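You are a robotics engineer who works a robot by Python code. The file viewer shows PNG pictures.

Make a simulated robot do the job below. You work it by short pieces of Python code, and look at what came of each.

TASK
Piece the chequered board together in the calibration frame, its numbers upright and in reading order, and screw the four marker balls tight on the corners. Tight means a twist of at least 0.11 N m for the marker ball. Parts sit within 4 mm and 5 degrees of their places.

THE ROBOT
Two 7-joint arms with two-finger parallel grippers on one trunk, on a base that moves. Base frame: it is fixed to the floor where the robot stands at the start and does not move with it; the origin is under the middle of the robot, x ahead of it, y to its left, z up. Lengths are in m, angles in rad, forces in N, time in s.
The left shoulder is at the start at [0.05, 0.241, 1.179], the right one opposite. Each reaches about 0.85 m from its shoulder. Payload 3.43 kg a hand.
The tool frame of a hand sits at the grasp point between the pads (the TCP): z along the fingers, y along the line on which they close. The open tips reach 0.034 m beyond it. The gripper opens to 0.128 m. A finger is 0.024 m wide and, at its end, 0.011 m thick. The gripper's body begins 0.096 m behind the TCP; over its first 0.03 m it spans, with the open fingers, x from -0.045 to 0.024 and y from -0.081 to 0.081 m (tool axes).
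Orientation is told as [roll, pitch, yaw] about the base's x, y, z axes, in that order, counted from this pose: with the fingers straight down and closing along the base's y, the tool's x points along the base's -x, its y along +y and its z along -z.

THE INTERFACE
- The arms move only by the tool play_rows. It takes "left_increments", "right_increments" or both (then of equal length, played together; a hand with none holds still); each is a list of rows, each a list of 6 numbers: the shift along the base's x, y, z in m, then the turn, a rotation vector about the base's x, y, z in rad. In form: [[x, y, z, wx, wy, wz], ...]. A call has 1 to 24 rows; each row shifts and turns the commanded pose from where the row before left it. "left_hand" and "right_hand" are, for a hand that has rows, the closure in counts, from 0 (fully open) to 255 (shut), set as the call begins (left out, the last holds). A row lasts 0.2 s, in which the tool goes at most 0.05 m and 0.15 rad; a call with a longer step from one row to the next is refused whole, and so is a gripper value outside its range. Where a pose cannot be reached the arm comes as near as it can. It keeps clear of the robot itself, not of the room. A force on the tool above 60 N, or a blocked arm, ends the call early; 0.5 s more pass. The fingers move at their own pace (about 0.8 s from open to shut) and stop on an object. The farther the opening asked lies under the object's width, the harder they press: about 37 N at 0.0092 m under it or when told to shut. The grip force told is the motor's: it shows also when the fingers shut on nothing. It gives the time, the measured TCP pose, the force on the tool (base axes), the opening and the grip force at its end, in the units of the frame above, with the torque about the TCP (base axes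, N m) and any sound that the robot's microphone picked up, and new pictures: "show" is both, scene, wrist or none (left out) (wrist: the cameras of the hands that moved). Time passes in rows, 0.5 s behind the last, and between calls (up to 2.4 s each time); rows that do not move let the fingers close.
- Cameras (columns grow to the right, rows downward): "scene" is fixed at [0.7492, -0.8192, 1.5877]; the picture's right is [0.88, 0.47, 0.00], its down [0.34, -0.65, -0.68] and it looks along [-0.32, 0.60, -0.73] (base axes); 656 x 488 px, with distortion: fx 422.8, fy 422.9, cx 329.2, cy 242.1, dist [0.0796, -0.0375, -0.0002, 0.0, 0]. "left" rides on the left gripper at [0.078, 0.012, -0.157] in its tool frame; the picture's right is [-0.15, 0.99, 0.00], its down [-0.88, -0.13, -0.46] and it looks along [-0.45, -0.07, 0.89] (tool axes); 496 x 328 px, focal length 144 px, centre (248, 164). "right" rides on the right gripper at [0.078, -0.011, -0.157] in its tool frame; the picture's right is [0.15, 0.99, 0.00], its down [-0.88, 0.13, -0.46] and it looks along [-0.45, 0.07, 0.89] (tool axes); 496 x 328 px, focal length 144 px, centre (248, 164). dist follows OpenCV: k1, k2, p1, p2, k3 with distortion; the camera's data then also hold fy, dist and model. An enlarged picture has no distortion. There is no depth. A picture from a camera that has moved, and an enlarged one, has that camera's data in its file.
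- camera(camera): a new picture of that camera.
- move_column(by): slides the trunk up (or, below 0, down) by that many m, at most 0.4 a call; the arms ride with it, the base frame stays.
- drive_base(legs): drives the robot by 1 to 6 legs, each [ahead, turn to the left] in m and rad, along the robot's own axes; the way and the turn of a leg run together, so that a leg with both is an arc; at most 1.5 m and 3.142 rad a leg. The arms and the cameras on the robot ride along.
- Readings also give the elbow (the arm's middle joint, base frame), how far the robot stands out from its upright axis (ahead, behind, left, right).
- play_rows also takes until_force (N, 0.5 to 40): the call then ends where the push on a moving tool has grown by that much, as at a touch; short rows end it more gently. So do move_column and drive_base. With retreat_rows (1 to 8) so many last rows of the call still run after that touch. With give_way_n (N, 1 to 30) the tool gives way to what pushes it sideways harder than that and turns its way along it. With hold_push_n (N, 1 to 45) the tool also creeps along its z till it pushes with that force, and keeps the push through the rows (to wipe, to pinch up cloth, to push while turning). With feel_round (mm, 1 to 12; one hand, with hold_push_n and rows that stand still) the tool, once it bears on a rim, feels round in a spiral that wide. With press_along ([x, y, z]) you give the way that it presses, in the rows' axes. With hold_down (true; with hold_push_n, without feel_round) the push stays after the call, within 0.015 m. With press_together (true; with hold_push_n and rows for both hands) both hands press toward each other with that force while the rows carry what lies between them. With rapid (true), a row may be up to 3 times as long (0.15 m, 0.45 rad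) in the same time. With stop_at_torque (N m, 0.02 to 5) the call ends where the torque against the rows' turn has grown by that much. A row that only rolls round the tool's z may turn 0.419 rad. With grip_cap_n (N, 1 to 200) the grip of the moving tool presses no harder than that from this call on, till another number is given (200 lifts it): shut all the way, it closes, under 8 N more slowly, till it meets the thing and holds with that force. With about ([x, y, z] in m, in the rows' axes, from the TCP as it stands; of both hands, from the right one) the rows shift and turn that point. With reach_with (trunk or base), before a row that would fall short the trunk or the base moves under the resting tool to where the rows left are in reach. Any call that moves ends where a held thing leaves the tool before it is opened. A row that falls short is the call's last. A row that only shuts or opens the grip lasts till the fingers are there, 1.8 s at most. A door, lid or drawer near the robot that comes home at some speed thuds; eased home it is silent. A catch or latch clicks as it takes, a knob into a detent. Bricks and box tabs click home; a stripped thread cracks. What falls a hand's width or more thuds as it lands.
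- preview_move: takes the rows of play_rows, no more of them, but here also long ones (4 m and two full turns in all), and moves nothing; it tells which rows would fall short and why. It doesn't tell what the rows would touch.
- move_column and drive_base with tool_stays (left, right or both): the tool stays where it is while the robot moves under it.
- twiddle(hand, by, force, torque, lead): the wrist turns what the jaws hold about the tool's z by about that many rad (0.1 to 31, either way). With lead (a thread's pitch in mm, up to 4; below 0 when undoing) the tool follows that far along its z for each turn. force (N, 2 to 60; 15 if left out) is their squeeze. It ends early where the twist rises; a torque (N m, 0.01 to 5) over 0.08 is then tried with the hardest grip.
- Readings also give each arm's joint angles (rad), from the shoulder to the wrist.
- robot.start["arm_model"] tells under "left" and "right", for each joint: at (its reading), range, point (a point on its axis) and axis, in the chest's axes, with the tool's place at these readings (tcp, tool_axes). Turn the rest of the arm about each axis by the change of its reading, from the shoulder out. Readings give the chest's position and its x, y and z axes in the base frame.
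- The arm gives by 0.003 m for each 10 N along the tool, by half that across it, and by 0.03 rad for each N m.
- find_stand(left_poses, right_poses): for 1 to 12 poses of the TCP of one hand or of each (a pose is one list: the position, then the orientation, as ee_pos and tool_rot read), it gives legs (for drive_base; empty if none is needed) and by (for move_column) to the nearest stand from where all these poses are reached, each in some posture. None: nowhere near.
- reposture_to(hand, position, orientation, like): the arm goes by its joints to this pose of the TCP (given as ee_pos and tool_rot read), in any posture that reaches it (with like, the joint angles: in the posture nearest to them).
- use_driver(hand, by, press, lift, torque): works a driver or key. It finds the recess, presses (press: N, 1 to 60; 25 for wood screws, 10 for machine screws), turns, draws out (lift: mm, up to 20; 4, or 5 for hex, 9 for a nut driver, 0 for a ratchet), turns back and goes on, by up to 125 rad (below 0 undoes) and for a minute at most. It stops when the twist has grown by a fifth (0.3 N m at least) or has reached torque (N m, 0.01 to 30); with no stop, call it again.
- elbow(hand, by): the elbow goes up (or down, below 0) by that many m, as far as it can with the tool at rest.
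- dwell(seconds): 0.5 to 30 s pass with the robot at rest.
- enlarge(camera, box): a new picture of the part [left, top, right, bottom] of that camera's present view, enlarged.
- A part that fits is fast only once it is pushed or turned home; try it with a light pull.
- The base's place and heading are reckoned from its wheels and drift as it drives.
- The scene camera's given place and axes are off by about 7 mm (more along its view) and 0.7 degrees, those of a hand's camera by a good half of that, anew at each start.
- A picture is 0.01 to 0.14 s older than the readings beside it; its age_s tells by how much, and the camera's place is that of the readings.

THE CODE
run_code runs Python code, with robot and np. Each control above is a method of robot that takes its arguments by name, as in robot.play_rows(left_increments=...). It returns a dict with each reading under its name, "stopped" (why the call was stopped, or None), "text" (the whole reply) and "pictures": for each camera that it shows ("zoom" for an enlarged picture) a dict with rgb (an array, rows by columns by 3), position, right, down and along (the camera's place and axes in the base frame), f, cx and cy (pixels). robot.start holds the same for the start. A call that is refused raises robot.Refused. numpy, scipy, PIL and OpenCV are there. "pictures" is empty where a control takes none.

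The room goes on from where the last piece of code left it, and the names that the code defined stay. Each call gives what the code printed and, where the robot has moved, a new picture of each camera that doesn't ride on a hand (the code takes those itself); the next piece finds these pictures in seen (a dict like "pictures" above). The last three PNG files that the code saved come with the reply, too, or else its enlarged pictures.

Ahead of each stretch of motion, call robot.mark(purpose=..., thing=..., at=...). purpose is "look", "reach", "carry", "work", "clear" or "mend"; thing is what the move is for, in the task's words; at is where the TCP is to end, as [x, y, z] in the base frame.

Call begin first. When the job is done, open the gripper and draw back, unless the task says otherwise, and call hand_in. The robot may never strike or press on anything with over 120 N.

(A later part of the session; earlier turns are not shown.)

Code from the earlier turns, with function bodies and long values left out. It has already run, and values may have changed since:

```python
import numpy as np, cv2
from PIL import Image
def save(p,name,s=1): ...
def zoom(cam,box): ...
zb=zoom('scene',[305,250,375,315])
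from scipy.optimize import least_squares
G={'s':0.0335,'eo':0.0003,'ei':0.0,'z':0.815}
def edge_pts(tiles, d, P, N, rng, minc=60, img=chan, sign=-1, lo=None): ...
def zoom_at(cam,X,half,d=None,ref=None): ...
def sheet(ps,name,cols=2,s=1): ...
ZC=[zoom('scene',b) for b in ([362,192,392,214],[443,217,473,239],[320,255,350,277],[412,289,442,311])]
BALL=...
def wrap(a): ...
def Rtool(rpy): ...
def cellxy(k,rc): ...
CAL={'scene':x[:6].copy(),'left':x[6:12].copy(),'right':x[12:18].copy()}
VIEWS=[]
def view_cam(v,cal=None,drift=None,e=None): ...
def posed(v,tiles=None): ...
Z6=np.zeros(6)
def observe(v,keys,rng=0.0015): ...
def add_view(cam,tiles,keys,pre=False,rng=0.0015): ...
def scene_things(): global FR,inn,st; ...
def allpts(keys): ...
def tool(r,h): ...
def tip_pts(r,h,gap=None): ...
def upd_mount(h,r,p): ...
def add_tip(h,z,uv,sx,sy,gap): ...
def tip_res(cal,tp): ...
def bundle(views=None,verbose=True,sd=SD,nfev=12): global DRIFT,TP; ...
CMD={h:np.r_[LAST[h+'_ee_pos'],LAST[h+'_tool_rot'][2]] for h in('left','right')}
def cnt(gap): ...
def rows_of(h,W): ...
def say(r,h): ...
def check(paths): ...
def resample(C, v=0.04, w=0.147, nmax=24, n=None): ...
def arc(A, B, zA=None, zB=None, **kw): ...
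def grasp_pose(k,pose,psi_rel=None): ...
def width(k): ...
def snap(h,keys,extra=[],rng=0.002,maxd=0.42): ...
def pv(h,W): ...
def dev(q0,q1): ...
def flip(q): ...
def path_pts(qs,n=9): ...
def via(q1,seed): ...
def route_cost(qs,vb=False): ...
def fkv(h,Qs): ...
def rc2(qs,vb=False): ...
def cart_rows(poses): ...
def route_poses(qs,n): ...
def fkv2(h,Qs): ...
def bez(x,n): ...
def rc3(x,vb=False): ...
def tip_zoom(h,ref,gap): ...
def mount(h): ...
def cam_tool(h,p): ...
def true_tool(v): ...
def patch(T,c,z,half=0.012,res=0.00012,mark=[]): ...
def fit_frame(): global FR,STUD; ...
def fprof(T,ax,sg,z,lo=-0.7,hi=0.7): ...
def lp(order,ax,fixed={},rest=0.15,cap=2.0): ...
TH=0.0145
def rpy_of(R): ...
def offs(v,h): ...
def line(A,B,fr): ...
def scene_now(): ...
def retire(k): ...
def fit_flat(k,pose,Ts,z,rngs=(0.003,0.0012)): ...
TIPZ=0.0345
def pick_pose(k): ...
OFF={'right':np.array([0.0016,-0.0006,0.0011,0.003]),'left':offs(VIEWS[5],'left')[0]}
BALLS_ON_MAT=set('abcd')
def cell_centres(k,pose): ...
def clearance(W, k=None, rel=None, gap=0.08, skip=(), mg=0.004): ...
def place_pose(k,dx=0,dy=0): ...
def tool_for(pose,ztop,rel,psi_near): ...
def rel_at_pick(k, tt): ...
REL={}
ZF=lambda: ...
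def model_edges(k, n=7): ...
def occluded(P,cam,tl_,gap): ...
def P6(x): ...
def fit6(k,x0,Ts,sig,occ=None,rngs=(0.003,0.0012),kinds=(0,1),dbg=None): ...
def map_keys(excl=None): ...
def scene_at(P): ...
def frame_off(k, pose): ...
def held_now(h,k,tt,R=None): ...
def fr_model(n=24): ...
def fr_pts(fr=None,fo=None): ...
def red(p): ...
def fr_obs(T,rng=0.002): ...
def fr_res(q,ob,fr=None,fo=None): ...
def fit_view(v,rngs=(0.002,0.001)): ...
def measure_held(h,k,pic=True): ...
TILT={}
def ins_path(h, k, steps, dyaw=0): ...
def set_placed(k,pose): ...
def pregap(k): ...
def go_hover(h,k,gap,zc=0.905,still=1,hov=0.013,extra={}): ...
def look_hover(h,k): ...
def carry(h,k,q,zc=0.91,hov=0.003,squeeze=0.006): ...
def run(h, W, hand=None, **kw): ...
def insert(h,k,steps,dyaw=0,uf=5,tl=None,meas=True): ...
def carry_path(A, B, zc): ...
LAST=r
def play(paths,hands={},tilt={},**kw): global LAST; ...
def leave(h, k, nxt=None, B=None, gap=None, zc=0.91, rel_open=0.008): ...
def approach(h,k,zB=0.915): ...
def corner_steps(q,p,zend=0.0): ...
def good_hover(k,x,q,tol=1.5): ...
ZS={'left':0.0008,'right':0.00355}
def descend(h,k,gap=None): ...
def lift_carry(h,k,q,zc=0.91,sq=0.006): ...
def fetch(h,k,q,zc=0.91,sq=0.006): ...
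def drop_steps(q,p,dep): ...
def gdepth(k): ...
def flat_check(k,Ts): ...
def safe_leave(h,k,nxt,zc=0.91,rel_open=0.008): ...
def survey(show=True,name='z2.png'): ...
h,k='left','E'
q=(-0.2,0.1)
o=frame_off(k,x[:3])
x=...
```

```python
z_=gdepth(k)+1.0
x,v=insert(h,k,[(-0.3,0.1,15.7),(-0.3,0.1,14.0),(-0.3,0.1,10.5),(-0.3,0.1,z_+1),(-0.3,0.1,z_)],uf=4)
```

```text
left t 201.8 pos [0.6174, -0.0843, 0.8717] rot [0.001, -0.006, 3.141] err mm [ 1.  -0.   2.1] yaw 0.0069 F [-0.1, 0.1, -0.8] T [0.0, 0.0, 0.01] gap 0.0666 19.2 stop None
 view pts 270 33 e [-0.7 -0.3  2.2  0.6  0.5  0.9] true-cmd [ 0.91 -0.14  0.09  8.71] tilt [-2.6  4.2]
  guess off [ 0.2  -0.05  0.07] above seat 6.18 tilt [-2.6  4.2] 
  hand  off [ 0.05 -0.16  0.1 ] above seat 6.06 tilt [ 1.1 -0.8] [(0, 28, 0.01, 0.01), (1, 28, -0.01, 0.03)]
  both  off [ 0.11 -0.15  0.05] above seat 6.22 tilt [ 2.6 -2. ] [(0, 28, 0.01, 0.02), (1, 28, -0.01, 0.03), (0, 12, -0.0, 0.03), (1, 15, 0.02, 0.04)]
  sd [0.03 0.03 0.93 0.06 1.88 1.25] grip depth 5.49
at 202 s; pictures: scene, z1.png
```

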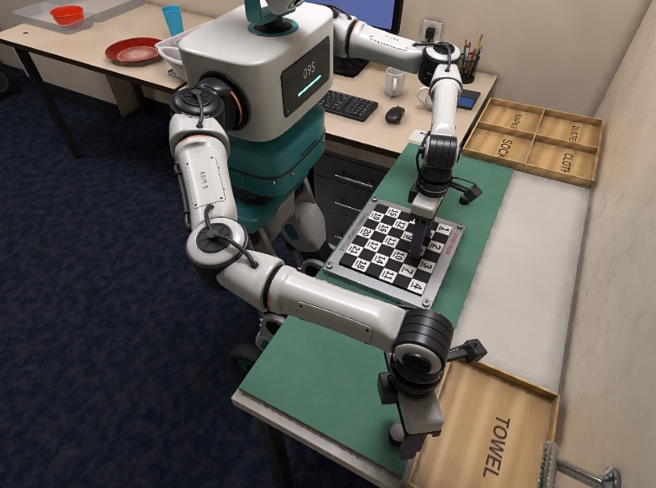

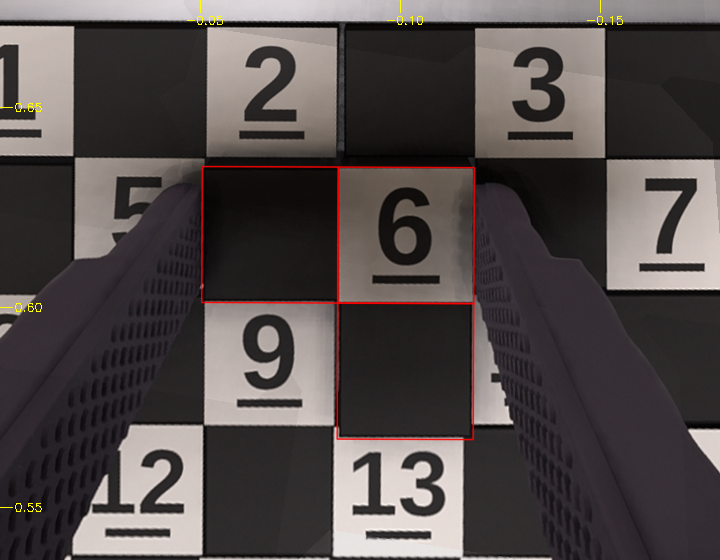

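```python
set_placed('E',x); h='left'
B=np.r_[BALL['d'][:2],0.895,np.radians(130)]-OFF[h]
W=np.vstack([CMD[h],resample(carry_path(CMD[h],B,0.92))]); print(len(W),clearance(W[2:]+OFF[h],gap=0.06))
robot.mark(purpose="clear",thing="board piece 6",at=W[2,:3].round(4).tolist())
r=play({h:W[:3]},{h:cnt(width('E')+0.006)})
robot.mark(purpose="reach",thing="marker ball",at=B[:3].round(4).tolist())
r=run(h,W[3:],cnt(0.040),tilt={h:-TILT[h]*0.5})
Ts=survey(); save(zoom('scene',[315,190,475,320]),'z1.png',1.5)
```

```text
10 {}
left t 203.5 pos [0.6212, -0.0593, 0.9153] rot [0.003, 0.0, 3.048] err mm [-0.4 -0.   0.5] yaw 0.006 F [-0.1, 0.9, 0.2] T [-0.01, -0.02, -0.01] gap 0.0733 0.1 stop None
left t 205.5 pos [0.6661, 0.1531, 0.8945] rot [-0.004, 0.0, 2.266] err mm [-0.   0.4 -0.4] yaw 0.0058 F [-0.2, 0.2, -0.8] T [0.04, -0.04, 0.0] gap 0.0408 0.1 stop None
 placed {'O': [-0.45, 1.71, 0.05], 'M': [-0.82, 1.76, 0.15], 'L': [-0.6, 1.18, 0.12], 'H': [-0.63, 0.53, 0.05], 'D': [-1.14, 0.42, -0.09], 'F': [-1.0, 0.67, 0.12], 'N': [-0.39, 2.29, 0.06], 'I': [-0.87, 1.23, 0.0], 'A': [0.41, 0.45, -0.1], 'J': [-0.95, 1.8, -0.07], 'K': [-0.51, 0.71, -0.01], 'C': [0.58, -0.54, 0.13], 'B': [0.53, -0.96, 0.29], 'G': [-0.12, -0.33, 0.32], 'E': [0.04, -0.08, 0.1]} frame [-0.01, -0.25]
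at 206 s; pictures: scene, z2.png, z1.png
```

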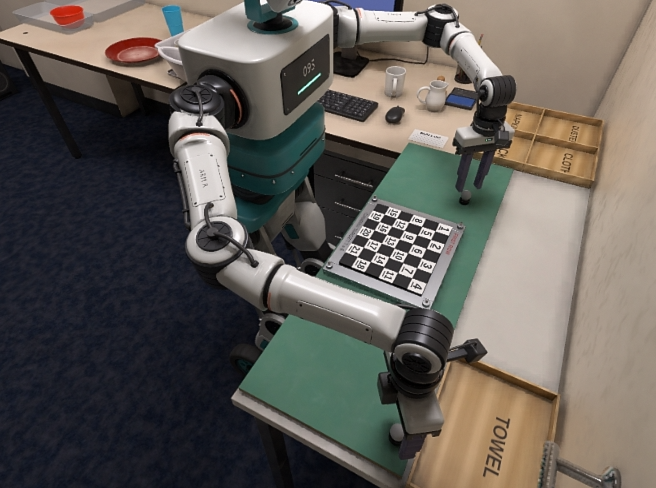

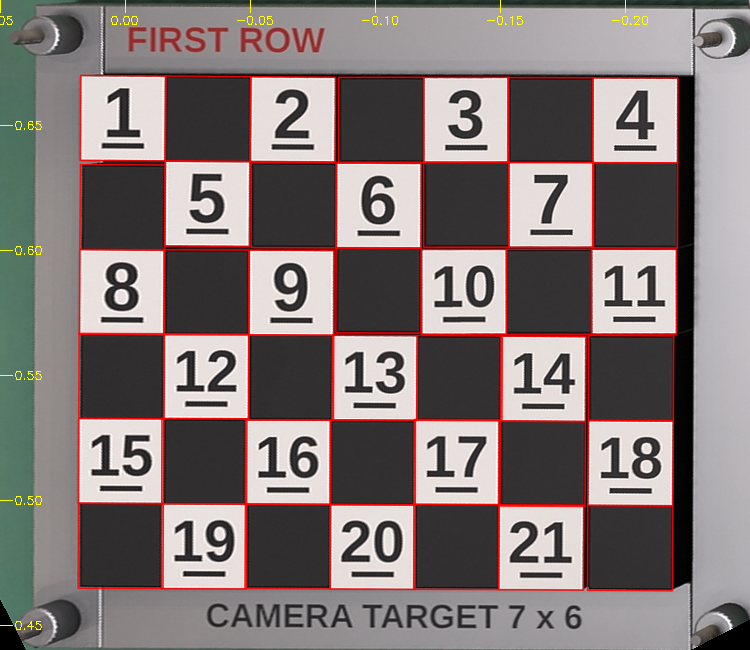

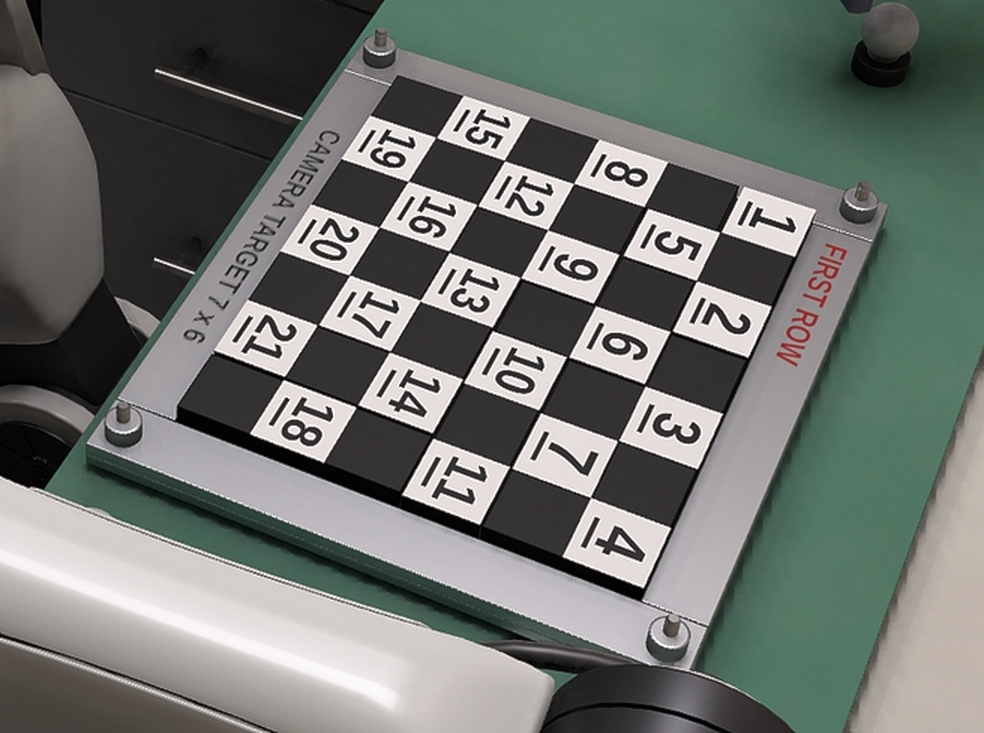

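```python
RB=0.0132
def sil(c,cam,r,n=48):
    a=c-cam; d=np.linalg.norm(a); a=a/d; u=np.cross(a,[0,0.3,1.]); u/=np.linalg.norm(u); w=np.cross(a,u); th=np.linspace(0,2*np.pi,n,endpoint=False)
    N=np.outer(np.cos(th),u)+np.outer(np.sin(th),w); return c+N*r/np.sqrt(1-(r/d)**2),N
def fit_ball(c0,Ts,sig,occ=None,rngs=(0.003,0.0012),r0=None,sr=0.00005):
    r0=RB if r0 is None else r0; x0=np.r_[c0,r0]; x=x0.copy()
    for rng in rngs:
        obs=[]
        for T in Ts:
            q=T[0]; P,N=sil(x[:3],q['position'],x[3]); m=np.ones(len(P),bool) if occ is None else ~occluded(P,q['position'],*occ)
            if not m.any(): continue
            o=edge_pts(T,Z6,P[m],N[m],rng,14,img=red,sign=-1); o=o[~np.isnan(o[:,0])]
            D=q['along'][None]+o[:,:1]*q['right'][None]+o[:,1:]*q['down'][None]; obs.append((q['position'],D/np.linalg.norm(D,axis=1)[:,None]))
        rs=lambda x:[np.linalg.norm(np.cross(x[:3]-o,D),axis=1)-x[3] for o,D in obs]
        def f(x):
            r=np.concatenate(rs(x))/1.5e-4; return np.r_[np.sign(r)*np.sqrt(np.log1p(r*r)),(x-x0)/np.r_[sig,sr]]
        so=least_squares(f,x,x_scale=0.001); x=so.x
    return x,[(len(r),round(float(np.median(np.abs(r)))*1000,2)) for r in rs(x) if len(r)]
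def ball_view(h,c,extra=[]):
    ex=[c+np.array(d)*0.017 for d in [(1,1,0),(1,-1,0),(-1,1,0),(-1,-1,0),(0,0,0),(0,0,-1.6)]]+list(extra)
    v=snap(h,map_keys(),ex+list(fr_pts()[0][::2]),maxd=0.45); fit_view(v); OFF[h],TILT[h]=offs(v,h); Ts,_=scene_at(ex)
    print(' view pts',sum(len(o[0]) for o in v['obs'].values()),len(v['fo'][0]),'e',(v['e']*1000).round(1),'true-cmd',(OFF[h]*1000).round(2),'tilt',(TILT[h]*1000).round(1))
    return v,posed(v),Ts
ims=[]
for h,b in (('left','d'),('right','c')):
    v,Tv,Ts=ball_view(h,BALL[b]); xb_,info=fit_ball(BALL[b],[Tv,Ts],[0.003,0.003,0.002],(true_tool(v),LAST[h+'_finger_gap']),sr=0.001); print(b,BALL[b].round(4),xb_.round(4),info)
    ims.append(zoom_at(h,BALL[b],35,CAL[h],v['ref'])); BALL[b]=xb_[:3]
sheet(ims,'z1.png'); save(zoom_at('scene',STUD[3],12,CAL['scene']),'z2.png'); save(zoom_at('scene',BALL['d']-[0,0,0.007],16,CAL['scene']),'z3.png')
```

```text
view pts 263 5 e [-0.9  3.   1.   0.   1.4  1.6] true-cmd [0.34 0.62 1.21 7.33] tilt [-1.2  1.3]
d [0.667  0.1526 0.8385] [0.6671 0.154  0.8372 0.0135] [(48, 0.04), (36, 0.06)]
 view pts 0 0 e [0. 0. 0. 0. 0. 0.] true-cmd [0.62 0.29 2.89 5.04] tilt [-1.6  0.8]
c [ 0.7252 -0.5197  0.8385] [ 0.726  -0.5196  0.8385  0.0133] [(48, 0.03)]
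at 206 s; pictures: z1.png, z2.png, z3.png
```

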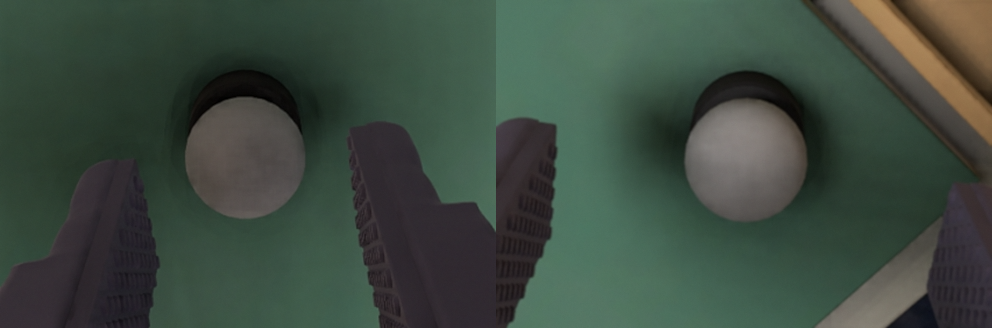

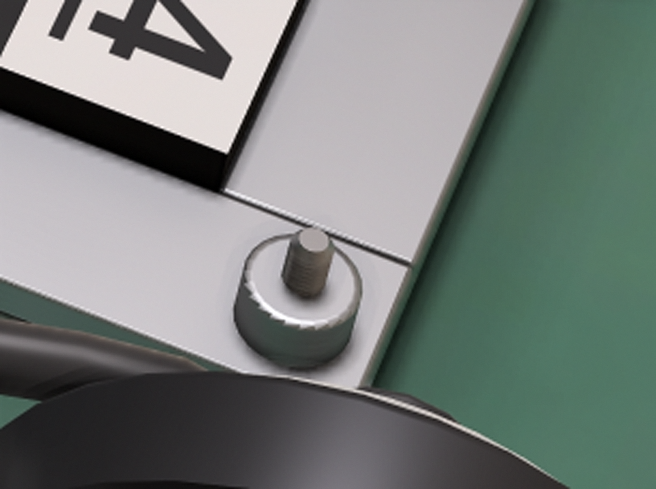

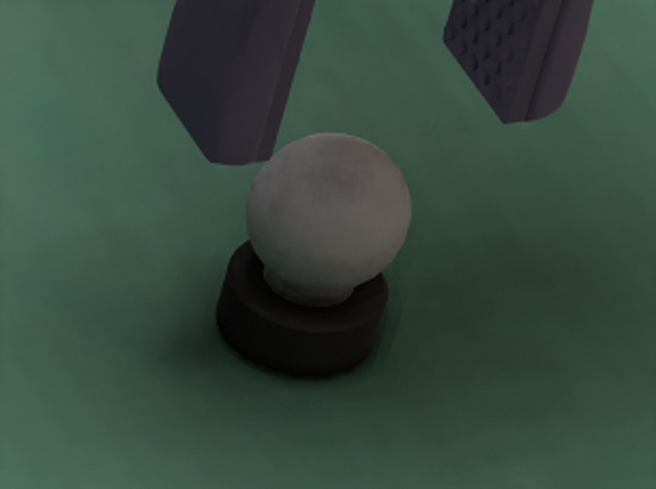

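```python
RB=0.0134; ZM=G['z']-TH; HB=0.0254; TIPUP=0.0045
def ball_pick_pose(b,psi): return np.r_[BALL[b][:2],ZM+TIPUP+TIPZ,psi]
def ball_descend(h,b,gap=None):
    o=OFF[h].copy(); o[2]=0.5*o[2]+0.5*ZS[h]; B=ball_pick_pose(b,0)-o; B[3]=CMD[h][3]
    W=np.array([np.r_[B[:2],CMD[h][2]*0.75+B[2]*0.25,B[3]],np.r_[B[:2],CMD[h][2]*0.3+B[2]*0.7,B[3]],B+[0,0,0.003,0],B])
    robot.mark(purpose="reach",thing="marker ball",at=B[:3].round(4).tolist())
    r=play({h:W},{} if gap is None else {h:cnt(gap)},tilt={h:-TILT[h]*0.4},until_force=4)
    v,Tv,Ts=ball_view(h,BALL[b]); tR=true_tool(v)
    xb_,info=fit_ball(np.r_[BALL[b][:2],ZM+HB],[Tv],[0.003,0.003,0.0004],(tR,LAST[h+'_finger_gap'])); loc_=(xb_[:3]-tR[0])@tR[1]
    print(' ball',xb_.round(4),info,'in tool frame',(loc_*1000).round(2),'tips over foot bottom %.1f'%((loc_[2]+HB-TIPZ)*1000)); save(zoom_at(h,BALL[b],35,CAL[h],v['ref']),'z1.png')
    return loc_ if not r['stopped'] else None
h,b='left','d'; bl=ball_descend(h,b)
```

```text
left t 207.8 pos [0.6665, 0.1542, 0.8496] rot [-0.004, 0.0, 2.266] err mm [-0.3  0.8 -0.6] yaw 0.0058 F [-0.1, -0.3, 0.5] T [0.01, 0.01, -0.01] gap 0.0408 0.0 stop None
 view pts 172 4 e [-0.3  1.5  0.6 -1.   0.   0.5] true-cmd [0.73 0.2  0.62 6.31] tilt [ 1.2 -3.5]
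 ball [0.6673 0.1539 0.8376 0.0134] [(37, 0.03)] in tool frame [-0.44  0.06 13.25] tips over foot bottom 4.2
at 208 s; pictures: scene, z1.png
```

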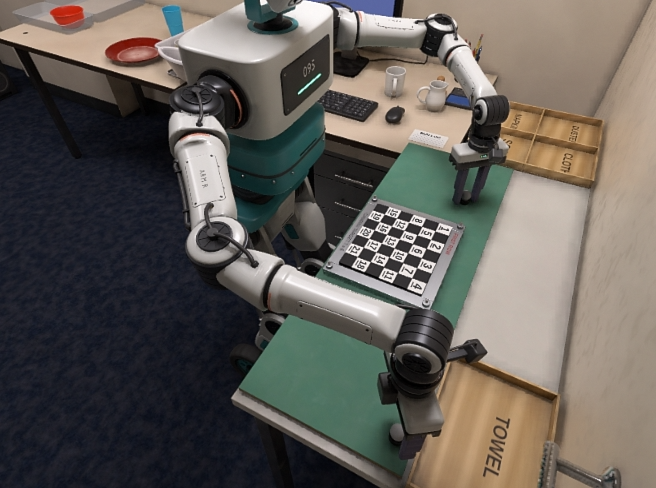

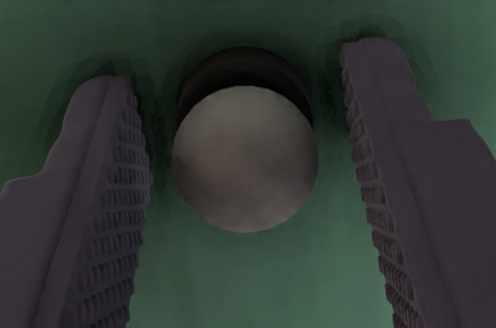

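```python
BREL={}
def ball_tool(h,i,hz,psi,dxy=(0,0)):
    # tool pose that puts the foot's bottom hz above the top of stud i
    bl=BREL[h]; R=Rtool([0,0,psi]); return np.r_[STUD[i]+[dxy[0],dxy[1],hz+HB]-R@bl,psi]
def ball_measure(h,i):
    tt=CMD[h]+OFF[h]; c=tt[:3]+Rtool([0,0,tt[3]])@BREL[h]
    v,Tv,Ts=ball_view(h,c,[STUD[i]]); tR=true_tool(v); c=tR[0]+tR[1]@BREL[h]; occ=(tR,LAST[h+'_finger_gap'])
    xh,ih=fit_ball(c,[Tv],[0.0015,0.0015,0.0005],occ); xb_,info=fit_ball(xh[:3],[Tv,Ts],[0.001,0.001,0.0005],occ,rngs=(0.0012,))
    l=(xb_[:3]-tR[0])@tR[1]; foot=xb_[:3]+tR[1][:,2]*HB
    print(' guess',((c-STUD[i]-[0,0,HB])*1000).round(2),'hand',((xh[:3]-STUD[i]-[0,0,HB])*1000).round(2),ih,'both',((xb_[:3]-STUD[i]-[0,0,HB])*1000).round(2),info)
    print(' foot - stud top',((foot-STUD[i])*1000).round(2),'in tool',(l*1000).round(2)); BREL[h]=l
    a=zoom_at(h,c,40,CAL[h],v['ref']); b_=zoom_at('scene',STUD[i]+[0,0,0.012],22,CAL['scene']); sheet([a,b_],'z1.png')
    return foot-STUD[i]
def ball_carry(h,b,i,bl,psi,zc=0.905):
    BREL[h]=np.array([bl[0],0,bl[2]]); BALLS_ON_MAT.discard(b)
    B=ball_tool(h,i,0.004,psi)-OFF[h]
    W=np.vstack([CMD[h],CMD[h],resample(carry_path(CMD[h],B,zc),v=0.03,nmax=22)]); cl=clearance(W[3:]+OFF[h]-[0,0,TIPUP,0],gap=0.027,mg=0.008); print(' rows',len(W),cl)
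    if any(c<2 for c in cl.values()): BALLS_ON_MAT.add(b); return None
    robot.mark(purpose="carry",thing="marker ball",at=B[:3].round(4).tolist())
    r=run(h,W,cnt(0.027-0.006))
    return ball_measure(h,i) if r else None
i=1; e=ball_carry(h,b,i,bl,np.radians(110))
```

```text
rows 10 {}
left t 210.6 pos [0.6851, 0.0328, 0.8859] rot [-0.003, 0.002, 1.922] err mm [-0.3 -0.3  0.1] yaw 0.0084 F [0.2, 0.1, -0.2] T [-0.01, 0.01, 0.01] gap 0.0256 19.2 stop None
 view pts 404 31 e [ 0.2  1.2  1.5 -0.  -0.2  0.1] true-cmd [0.43 0.4  0.38 9.45] tilt [-2.  -1.9]
 guess [-0.28  0.17  3.76] hand [-0.22  0.25  4.12] [(22, 0.02)] both [-0.18  0.15  4.39] [(22, 0.01), (14, 0.04)]
 foot - stud top [-0.13  0.1   4.39] in tool [-0.38 -0.09 12.62]
at 211 s; pictures: scene, z1.png
```

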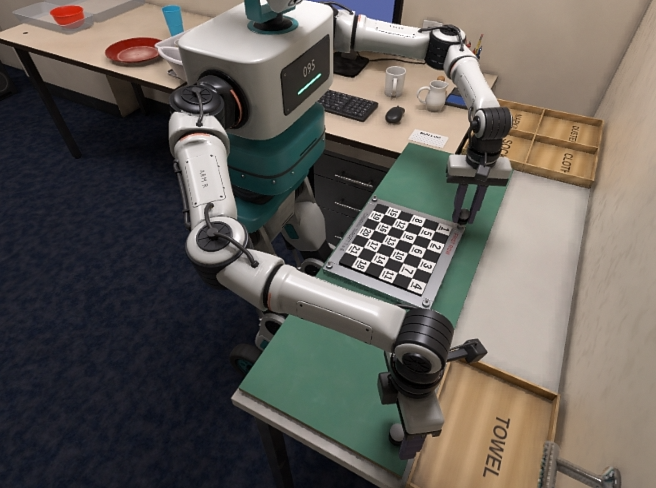

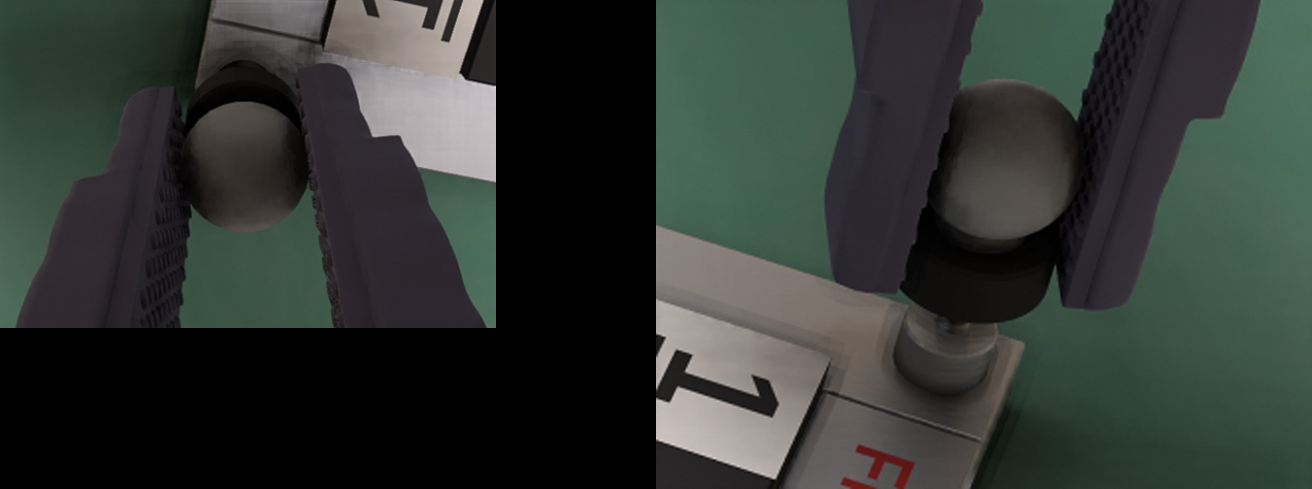

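```python
def ball_lower(h,i,e,deep=0.008):
    A=CMD[h].copy(); A[:2]-=e[:2]; zs=np.r_[0.002,np.arange(0.0005,-deep,-0.001)]
    W=np.array([np.r_[A[:2],CMD[h][2]-e[2]+z,A[3]] for z in zs])
    robot.mark(purpose="carry",thing="marker ball",at=W[3,:3].round(4).tolist())
    o=OFF[h].copy(); r=play({h:W},until_force=3.5)
    # after a stop the commanded pose is not the last row: take it from the reading
    CMD[h][2]=r[h+'_ee_pos'][2]-o[2]
    return ball_measure(h,i)
e=ball_lower(h,i,e)
```

```text
left t 212.6 pos [0.6843, 0.0335, 0.8788] rot [-0.003, 0.002, 1.922] err mm [-1.2  0.5  4.9] yaw 0.0084 F [-0.6, -0.4, 0.0] T [-0.01, -0.02, 0.01] gap 0.0257 19.0 stop stopped in row 7 (left hand): the force on the tool changed by as much as was asked; the commanded pose now lies on the row's line, as far along as the tool got
  >> ["stopped in row 7 (left hand): the force on the tool changed by as much as was asked; the commanded pose now lies on the row's line, as far along as the tool got"]
 view pts 396 30 e [-0.2  1.5  0.4 -1.3  0.4  0.5] true-cmd [ 0.4   0.29 -0.18  8.91] tilt [-1.8 -2.1]
 guess [-0.08 -0.06 -3.52] hand [-0.07 -0.12 -3.49] [(22, 0.03)] both [-0.06 -0.1  -3.52] [(22, 0.03), (13, 0.07)]
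 foot - stud top [-0.01 -0.15 -3.52] in tool [-0.34 -0.08 12.62]
at 213 s; pictures: scene, z1.png
```

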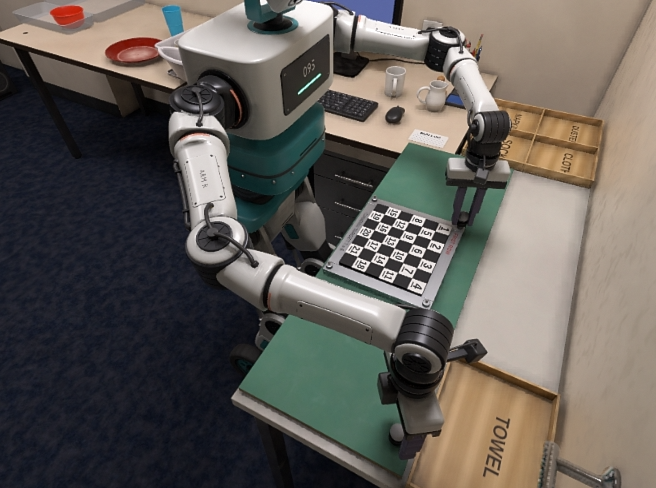

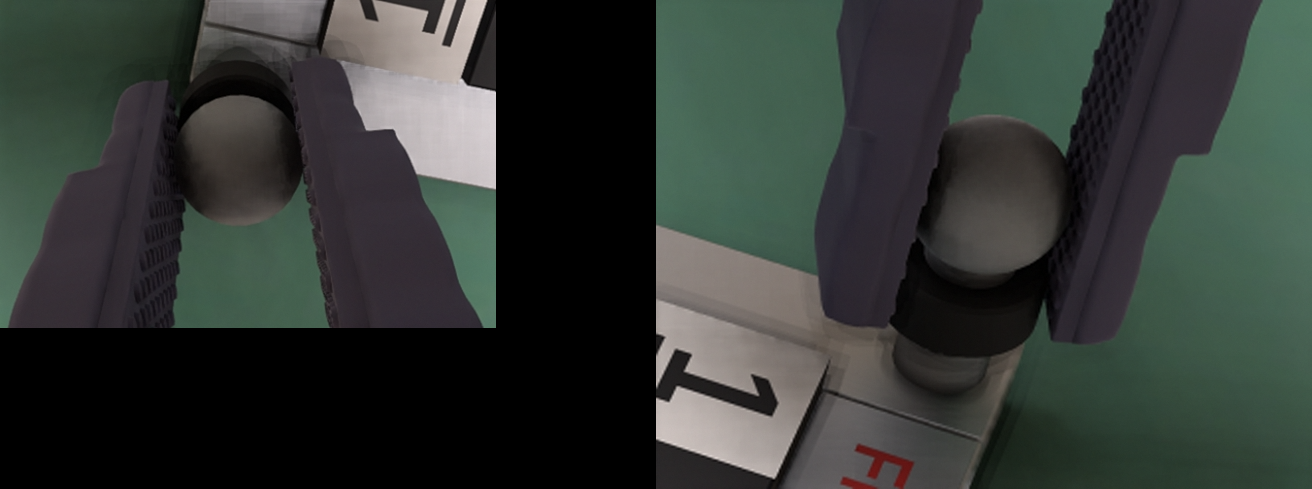

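```python
def resync(h,r):
    psi=CMD[h][3]+wrap(r[h+'_tool_rot'][2]-OFF[h][3]-CMD[h][3]); CMD[h]=np.r_[np.array(r[h+'_ee_pos'])-OFF[h][:3],psi]
def ball_on_stud(h,i,z_guess):
    c=STUD[i]+[0,0,z_guess+HB]; v,Tv,Ts=ball_view(h,c,[STUD[i]]); tR=true_tool(v); occ=(tR,LAST[h+'_finger_gap'])
    xb_,info=fit_ball(c,[Tv,Ts],[0.0005,0.0005,0.004],occ,rngs=(0.004,0.002,0.001)); d=xb_[:3]-STUD[i]-[0,0,HB]
    print(' foot - stud top',(d*1000).round(2),info,'in tool',(((xb_[:3]-tR[0])@tR[1])*1000).round(2),'tips over pieces %.1f'%((tR[0][2]-TIPZ-ZF())*1000))
    a=zoom_at(h,c,40,CAL[h],v['ref']); b_=zoom_at('scene',STUD[i]+[0,0,0.008],22,CAL['scene']); sheet([a,b_],'z1.png'); return d
def twid(h,i,by,**kw):
    global LAST
    robot.mark(purpose="work",thing="marker ball",at=[float(STUD[i][0]),float(STUD[i][1]),0.873])
    r=robot.twiddle(hand=h,by=by,**kw); LAST=r; resync(h,r); say(r,h)
    known=('time_s','left_','right_','trunk travel','robot x','stands out','chest ')
    print([l for l in r['text'].split('\n') if not l.startswith(known)],r[h+'_joint angles']); return r
r=twid(h,i,12.6,force=15,torque=0.16,lead=1.0); d=ball_on_stud(h,i,-0.0055)
```

```text
left t 259.4 pos [0.6846, 0.0342, 0.8777] rot [-0.023, 0.002, 1.873] err mm [ 0.4  0.3 -0.2] yaw 0.0089 F [0.2, 0.3, 0.1] T [-0.01, 0.0, 0.01] gap 0.041 0.1 stop None
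['fingers rolled: 12.601', 'strokes: 6'] [1.403, 0.354, -1.541, 1.365, -1.74, 1.504, -0.258]
 view pts 369 29 e [-0.1 -0.6  0.  -0.5  0.6  1.2] true-cmd [ 1.02 -0.21 -1.46  9.62] tilt [  5.2 -21.3]
 foot - stud top [-0.13 -0.21 -5.38] [(27, 0.02), (20, 0.09)] in tool [ 0.32 -0.25 12.67] tips over pieces 7.5
at 259 s; pictures: scene, z1.png
```

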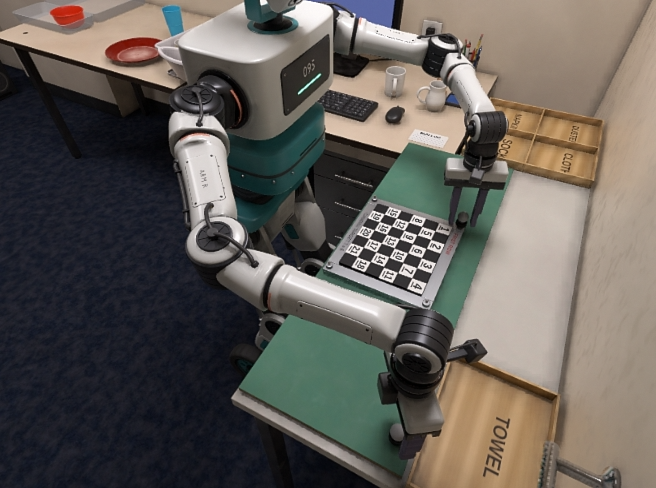

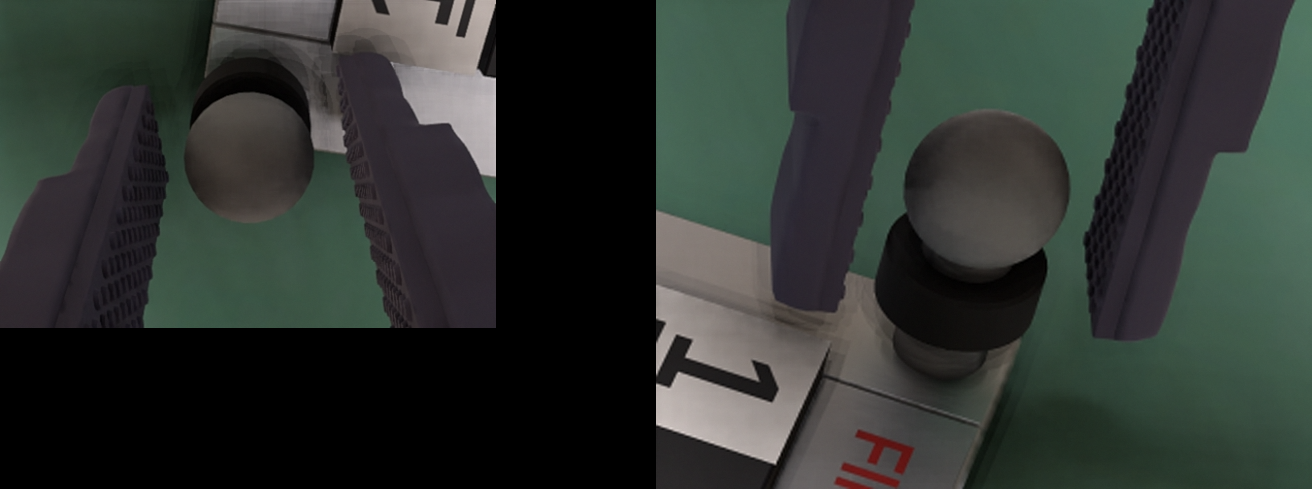

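```python
def level(h,i):
    tt=CMD[h]+OFF[h]; B=CMD[h].copy(); B[:2]+=(STUD[i][:2]-tt[:2])*0.8+1e-6
    robot.mark(purpose="work",thing="marker ball",at=B[:3].round(4).tolist()); return play({h:[B]},tilt={h:-TILT[h]*0.8})
level(h,i)
r=twid(h,i,31,force=15,torque=0.16,lead=1.0); d=ball_on_stud(h,i,-0.0088)
```

```text
left t 259.9 pos [0.6865, 0.0334, 0.8764] rot [-0.005, -0.006, 1.873] err mm [ 1.7 -0.5 -1.5] yaw 0.0089 F [0.0, 0.4, -0.4] T [0.0, -0.01, 0.01] gap 0.041 0.0 stop None
left t 315.8 pos [0.6842, 0.0329, 0.8752] rot [-0.006, 0.006, 2.917] err mm [ 1.  -0.2 -1.5] yaw 0.0096 F [0.6, -0.6, 0.8] T [0.0, 0.01, -0.04] gap 0.0404 0.0 stop the twist at the wrist rose to the torque asked for
['fingers rolled: 12.182', 'strokes: 7', 'stopped: the twist at the wrist rose to the torque asked for'] [1.351, 0.344, -1.459, 1.342, -1.787, 1.557, 0.763]
 view pts 340 12 e [ 1.1  0.7  0.8  0.   0.5 -1. ] true-cmd [ 2.43  0.51 -1.23 10.86] tilt [ 2.2 -7.1]
 foot - stud top [-0.04 -0.01 -7.71] [(19, 0.02), (13, 0.03)] in tool [ 0.16 -0.13 14.01] tips over pieces 6.5
at 316 s; pictures: scene, z1.png
```

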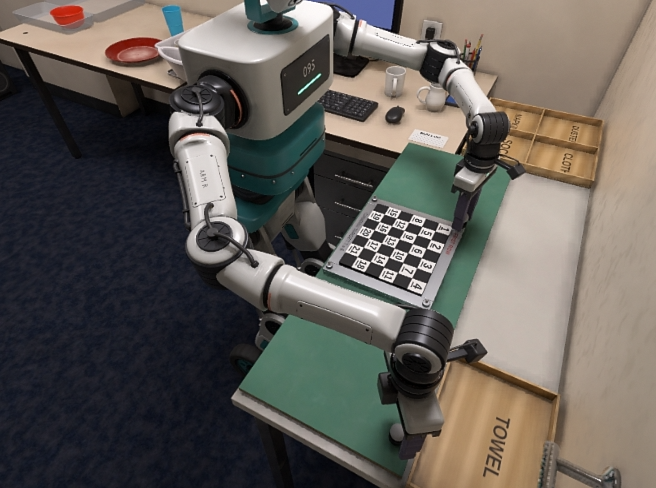

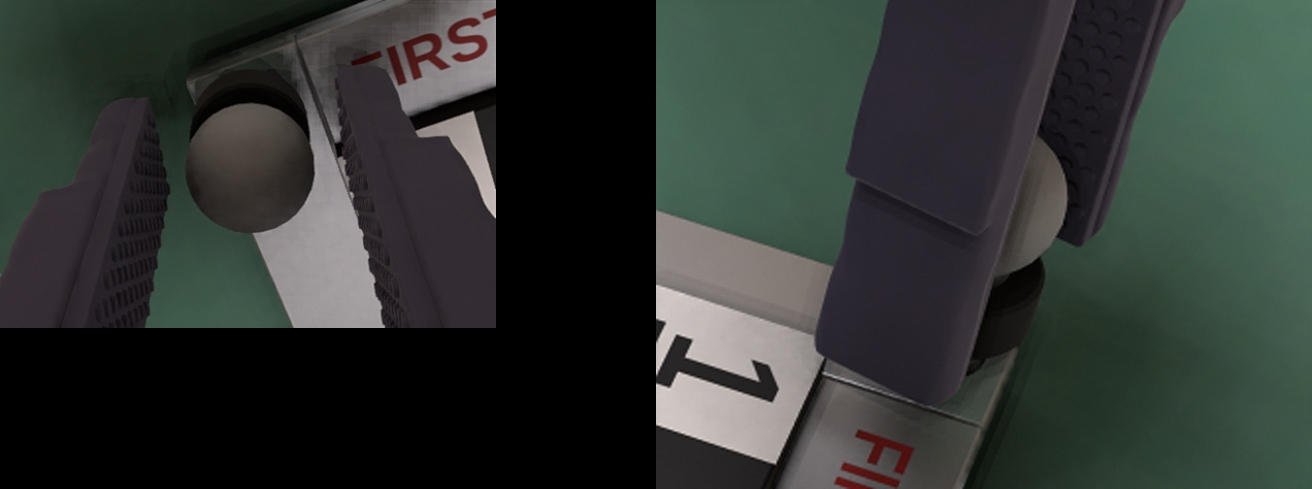

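```python
def boss_view(i,zs,T):
    return [patch(T,STUD[i][:2],z,half=0.012,res=0.00008,mark=[0.008,0.003]) for z in zs]
zs=[STUD[0][2]-u for u in (0.0072,0.008,0.0088,0.0096)]
T=posed(VIEWS[0],ZC)
sheet(boss_view(2,zs,T)+boss_view(3,zs,T)+boss_view(0,zs,posed(VIEWS[5])),'z1.png',4)
```

```text
at 316 s; pictures: z1.png
```

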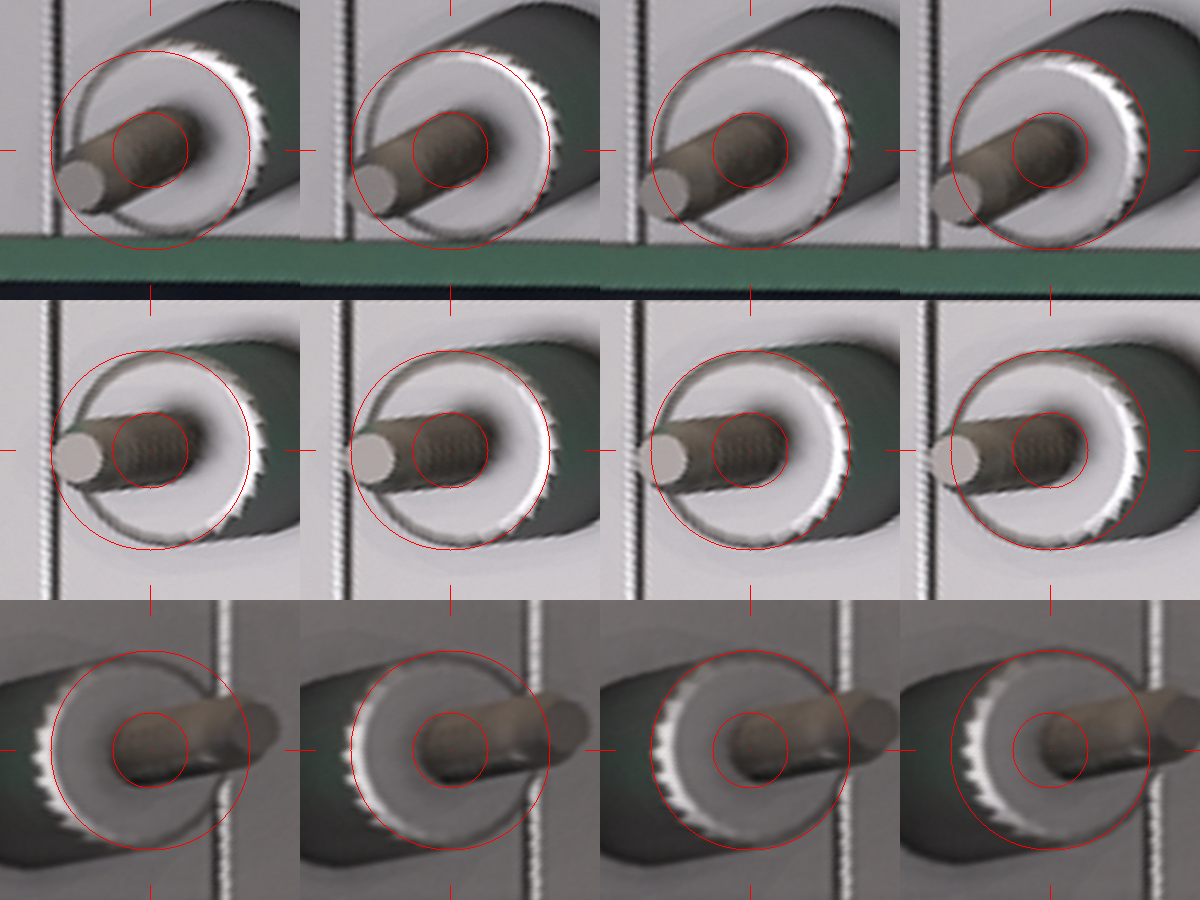

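```python
zb_=posed(VIEWS[0],[zb])
for b_ in 'ab':
    Ts_=[zb_]+[posed(u) for u in VIEWS[1:12]]
    xb_,info=fit_ball(BALL[b_],Ts_,[0.002,0.002,0.003],sr=0.001); print(b_,xb_.round(5),info,'over mat %.2f'%((xb_[2]-ZM)*1000)); BALL[b_]=xb_[:3]
sheet([patch(zb_,BALL[b_][:2],ZM+u,half=0.018,res=0.00012,mark=[0.0135]) *1 for b_ in 'ab' for u in (-0.001,0,0.001,0.002)],'z1.png',4)
im=np.asarray(Image.open('z1.png')).astype(float); Image.fromarray(np.clip(im*2.2,0,255).astype(np.uint8)).save('z1.png')
```

```text
a [ 0.46604 -0.30054  0.83735  0.01341] [(44, 0.05), (47, 0.09), (48, 0.09), (42, 0.09), (4, 0.54), (43, 0.11), (19, 0.17), (11, 0.13)] over mat 25.30
b [ 0.52603 -0.30083  0.83738  0.01342] [(44, 0.05), (46, 0.11), (43, 0.24), (40, 0.07), (3, 0.59), (47, 0.09), (27, 0.04), (31, 0.02)] over mat 25.34
at 316 s; pictures: z1.png
```

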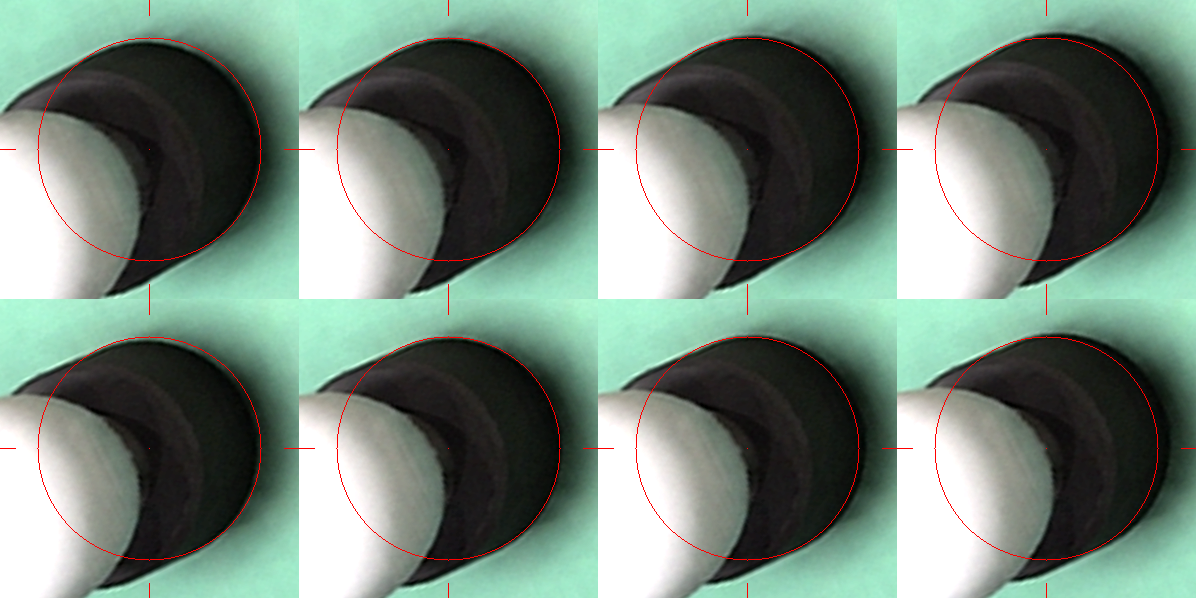

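```python
h='left'; B=np.array([0.58,0.27,0.97,np.radians(150)])
C=carry_path(CMD[h],B,0.97); t=np.linspace(0,1,len(C)); u=np.clip((t-0.16)/0.84,0,1); s_=u*u*(3-2*u); C[:,[0,1,3]]=CMD[h][[0,1,3]]+s_[:,None]*(B-CMD[h])[[0,1,3]]
W=resample(C,v=0.035); print((W[:4]-CMD[h]).round(3))
robot.mark(purpose="clear",thing="marker ball",at=B[:3].tolist()); r=run(h,W,tilt={h:-TILT[h]*0.5})
h,b,i='right','c',3
v,Tv,Ts=ball_view(h,BALL[b]); xb_,info=fit_ball(np.r_[BALL[b][:2],ZM+HB],[Tv],[0.003,0.003,0.0003],(true_tool(v),0.076)); print(xb_,info); BALL[b]=xb_[:3]
bl=ball_descend(h,b,0.040)
if bl is not None and abs(bl[0])<0.0009 and abs(bl[1])<0.002: e=ball_carry(h,b,i,bl,np.radians(215))
```

```text
[[ 0.     0.     0.016  0.   ]
 [ 0.     0.     0.049  0.   ]
 [-0.001  0.003  0.08  -0.004]
 [-0.013  0.029  0.093 -0.036]]
left t 318.6 pos [0.5834, 0.2717, 0.9693] rot [-0.002, 0.002, 2.626] err mm [ 3.4  1.7 -0.7] yaw 0.008 F [0.2, -0.2, 0.6] T [0.01, 0.0, 0.0] gap 0.0404 0.1 stop None
 view pts 0 0 e [0. 0. 0. 0. 0. 0.] true-cmd [0.83 0.34 3.34 5.01] tilt [-1.4  0. ]
[ 0.72570635 -0.51987899  0.83751607  0.0134277 ] [(48, 0.03)]
right t 320.9 pos [0.7244, -0.5186, 0.8515] rot [0.003, 0.001, -2.53] err mm [-0.5  1.6  3.9] yaw 0.0028 F [0.7, 0.1, -0.2] T [-0.01, 0.01, -0.02] gap 0.0398 0.0 stop None
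 view pts 0 0 e [0. 0. 0. 0. 0. 0.] true-cmd [-0.42  0.76  2.81  4.17] tilt [-0.3 -1.3]
 ball [ 0.7249 -0.5194  0.8373  0.0134] [(40, 0.03)] in tool frame [ 0.36  0.23 13.16] tips over foot bottom 4.1
 rows 15 {}
right t 324.6 pos [0.6834, -0.2366, 0.8865] rot [0.003, 0.001, -2.528] err mm [-1.3  1.1  3. ] yaw 0.0069 F [-0.1, 0.1, 0.5] T [-0.01, 0.0, -0.01] gap 0.0254 18.0 stop None
 view pts 548 33 e [-0.7 -0.7 -1.7  0.9 -0.5  0.1] true-cmd [0.41 1.93 3.1  6.19] tilt [-1.8 -0.3]
 guess [0.82 1.15 4.29] hand [0.52 1.19 4.31] [(14, 0.03)] both [0.13 0.99 3.6 ] [(14, 0.06), (12, 0.08)]
 foot - stud top [0.14 0.95 3.6 ] in tool [-0.29 -0.27 13.85]
at 325 s; pictures: scene, z1.png
```

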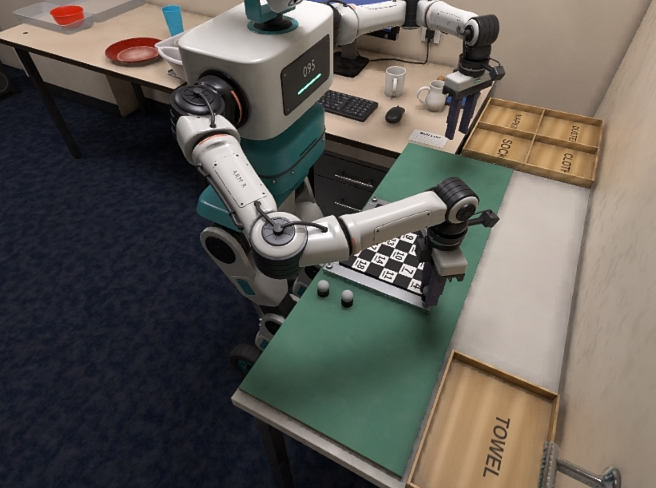

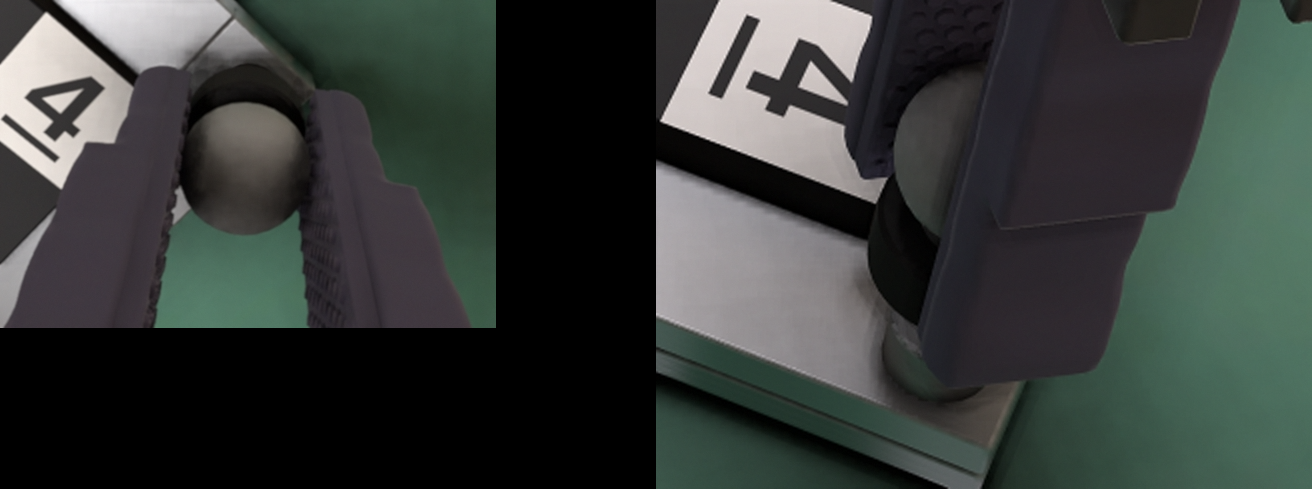

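```python
e=ball_lower(h,i,np.array([0.00035,0.00105,0.004]))
if -0.0048<e[2]<-0.0025 and np.abs(e[:2]).max()<0.001:
    r=twid(h,i,31,force=15,torque=0.16,lead=1.0); d=ball_on_stud(h,i,-0.0077)
```

```text
right t 326.6 pos [0.6831, -0.2375, 0.8797] rot [0.003, -0.001, -2.528] err mm [-1.3  1.2  7.7] yaw 0.0069 F [0.2, 0.2, 1.0] T [-0.01, -0.02, -0.01] gap 0.0254 17.7 stop stopped in row 8 (right hand): the force on the tool changed by as much as was asked; the commanded pose now lies on the row's line, as far along as the tool got
  >> ["stopped in row 8 (right hand): the force on the tool changed by as much as was asked; the commanded pose now lies on the row's line, as far along as the tool got"]
 view pts 537 21 e [-1.1 -0.7  0.6  0.7  0.9 -0.4] true-cmd [0.57 1.9  2.6  7.49] tilt [-2.1 -0.8]
 guess [-0.05 -0.09 -3.79] hand [ 0.13 -0.06 -3.79] [(14, 0.03)] both [-0.16 -0.15 -4.17] [(14, 0.05), (12, 0.08)]
 foot - stud top [-0.14 -0.21 -4.17] in tool [-0.42 -0.28 14.22]
right t 385.6 pos [0.6833, -0.237, 0.8755] rot [0.005, -0.006, 1.295] err mm [0.6 1.9 2.6] yaw 0.0075 F [0.2, 0.2, -0.7] T [0.01, -0.01, -0.02] gap 0.0409 0.1 stop None
['fingers rolled: 18.151', 'strokes: 7'] [1.14, 0.545, -1.134, 1.456, -1.953, 1.714, 2.651]
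 view pts 272 25 e [-0.2 -0.2  1.   0.8  0.4 -0.2] true-cmd [ 1.85  2.17  2.84 10.33] tilt [8.1 4.1]
 foot - stud top [-0.14 -0.25 -6.4 ] [(23, 0.09), (19, 0.1)] in tool [ 0.32 -0.02 13.01] tips over pieces 6.8
at 386 s; pictures: scene, z1.png
```

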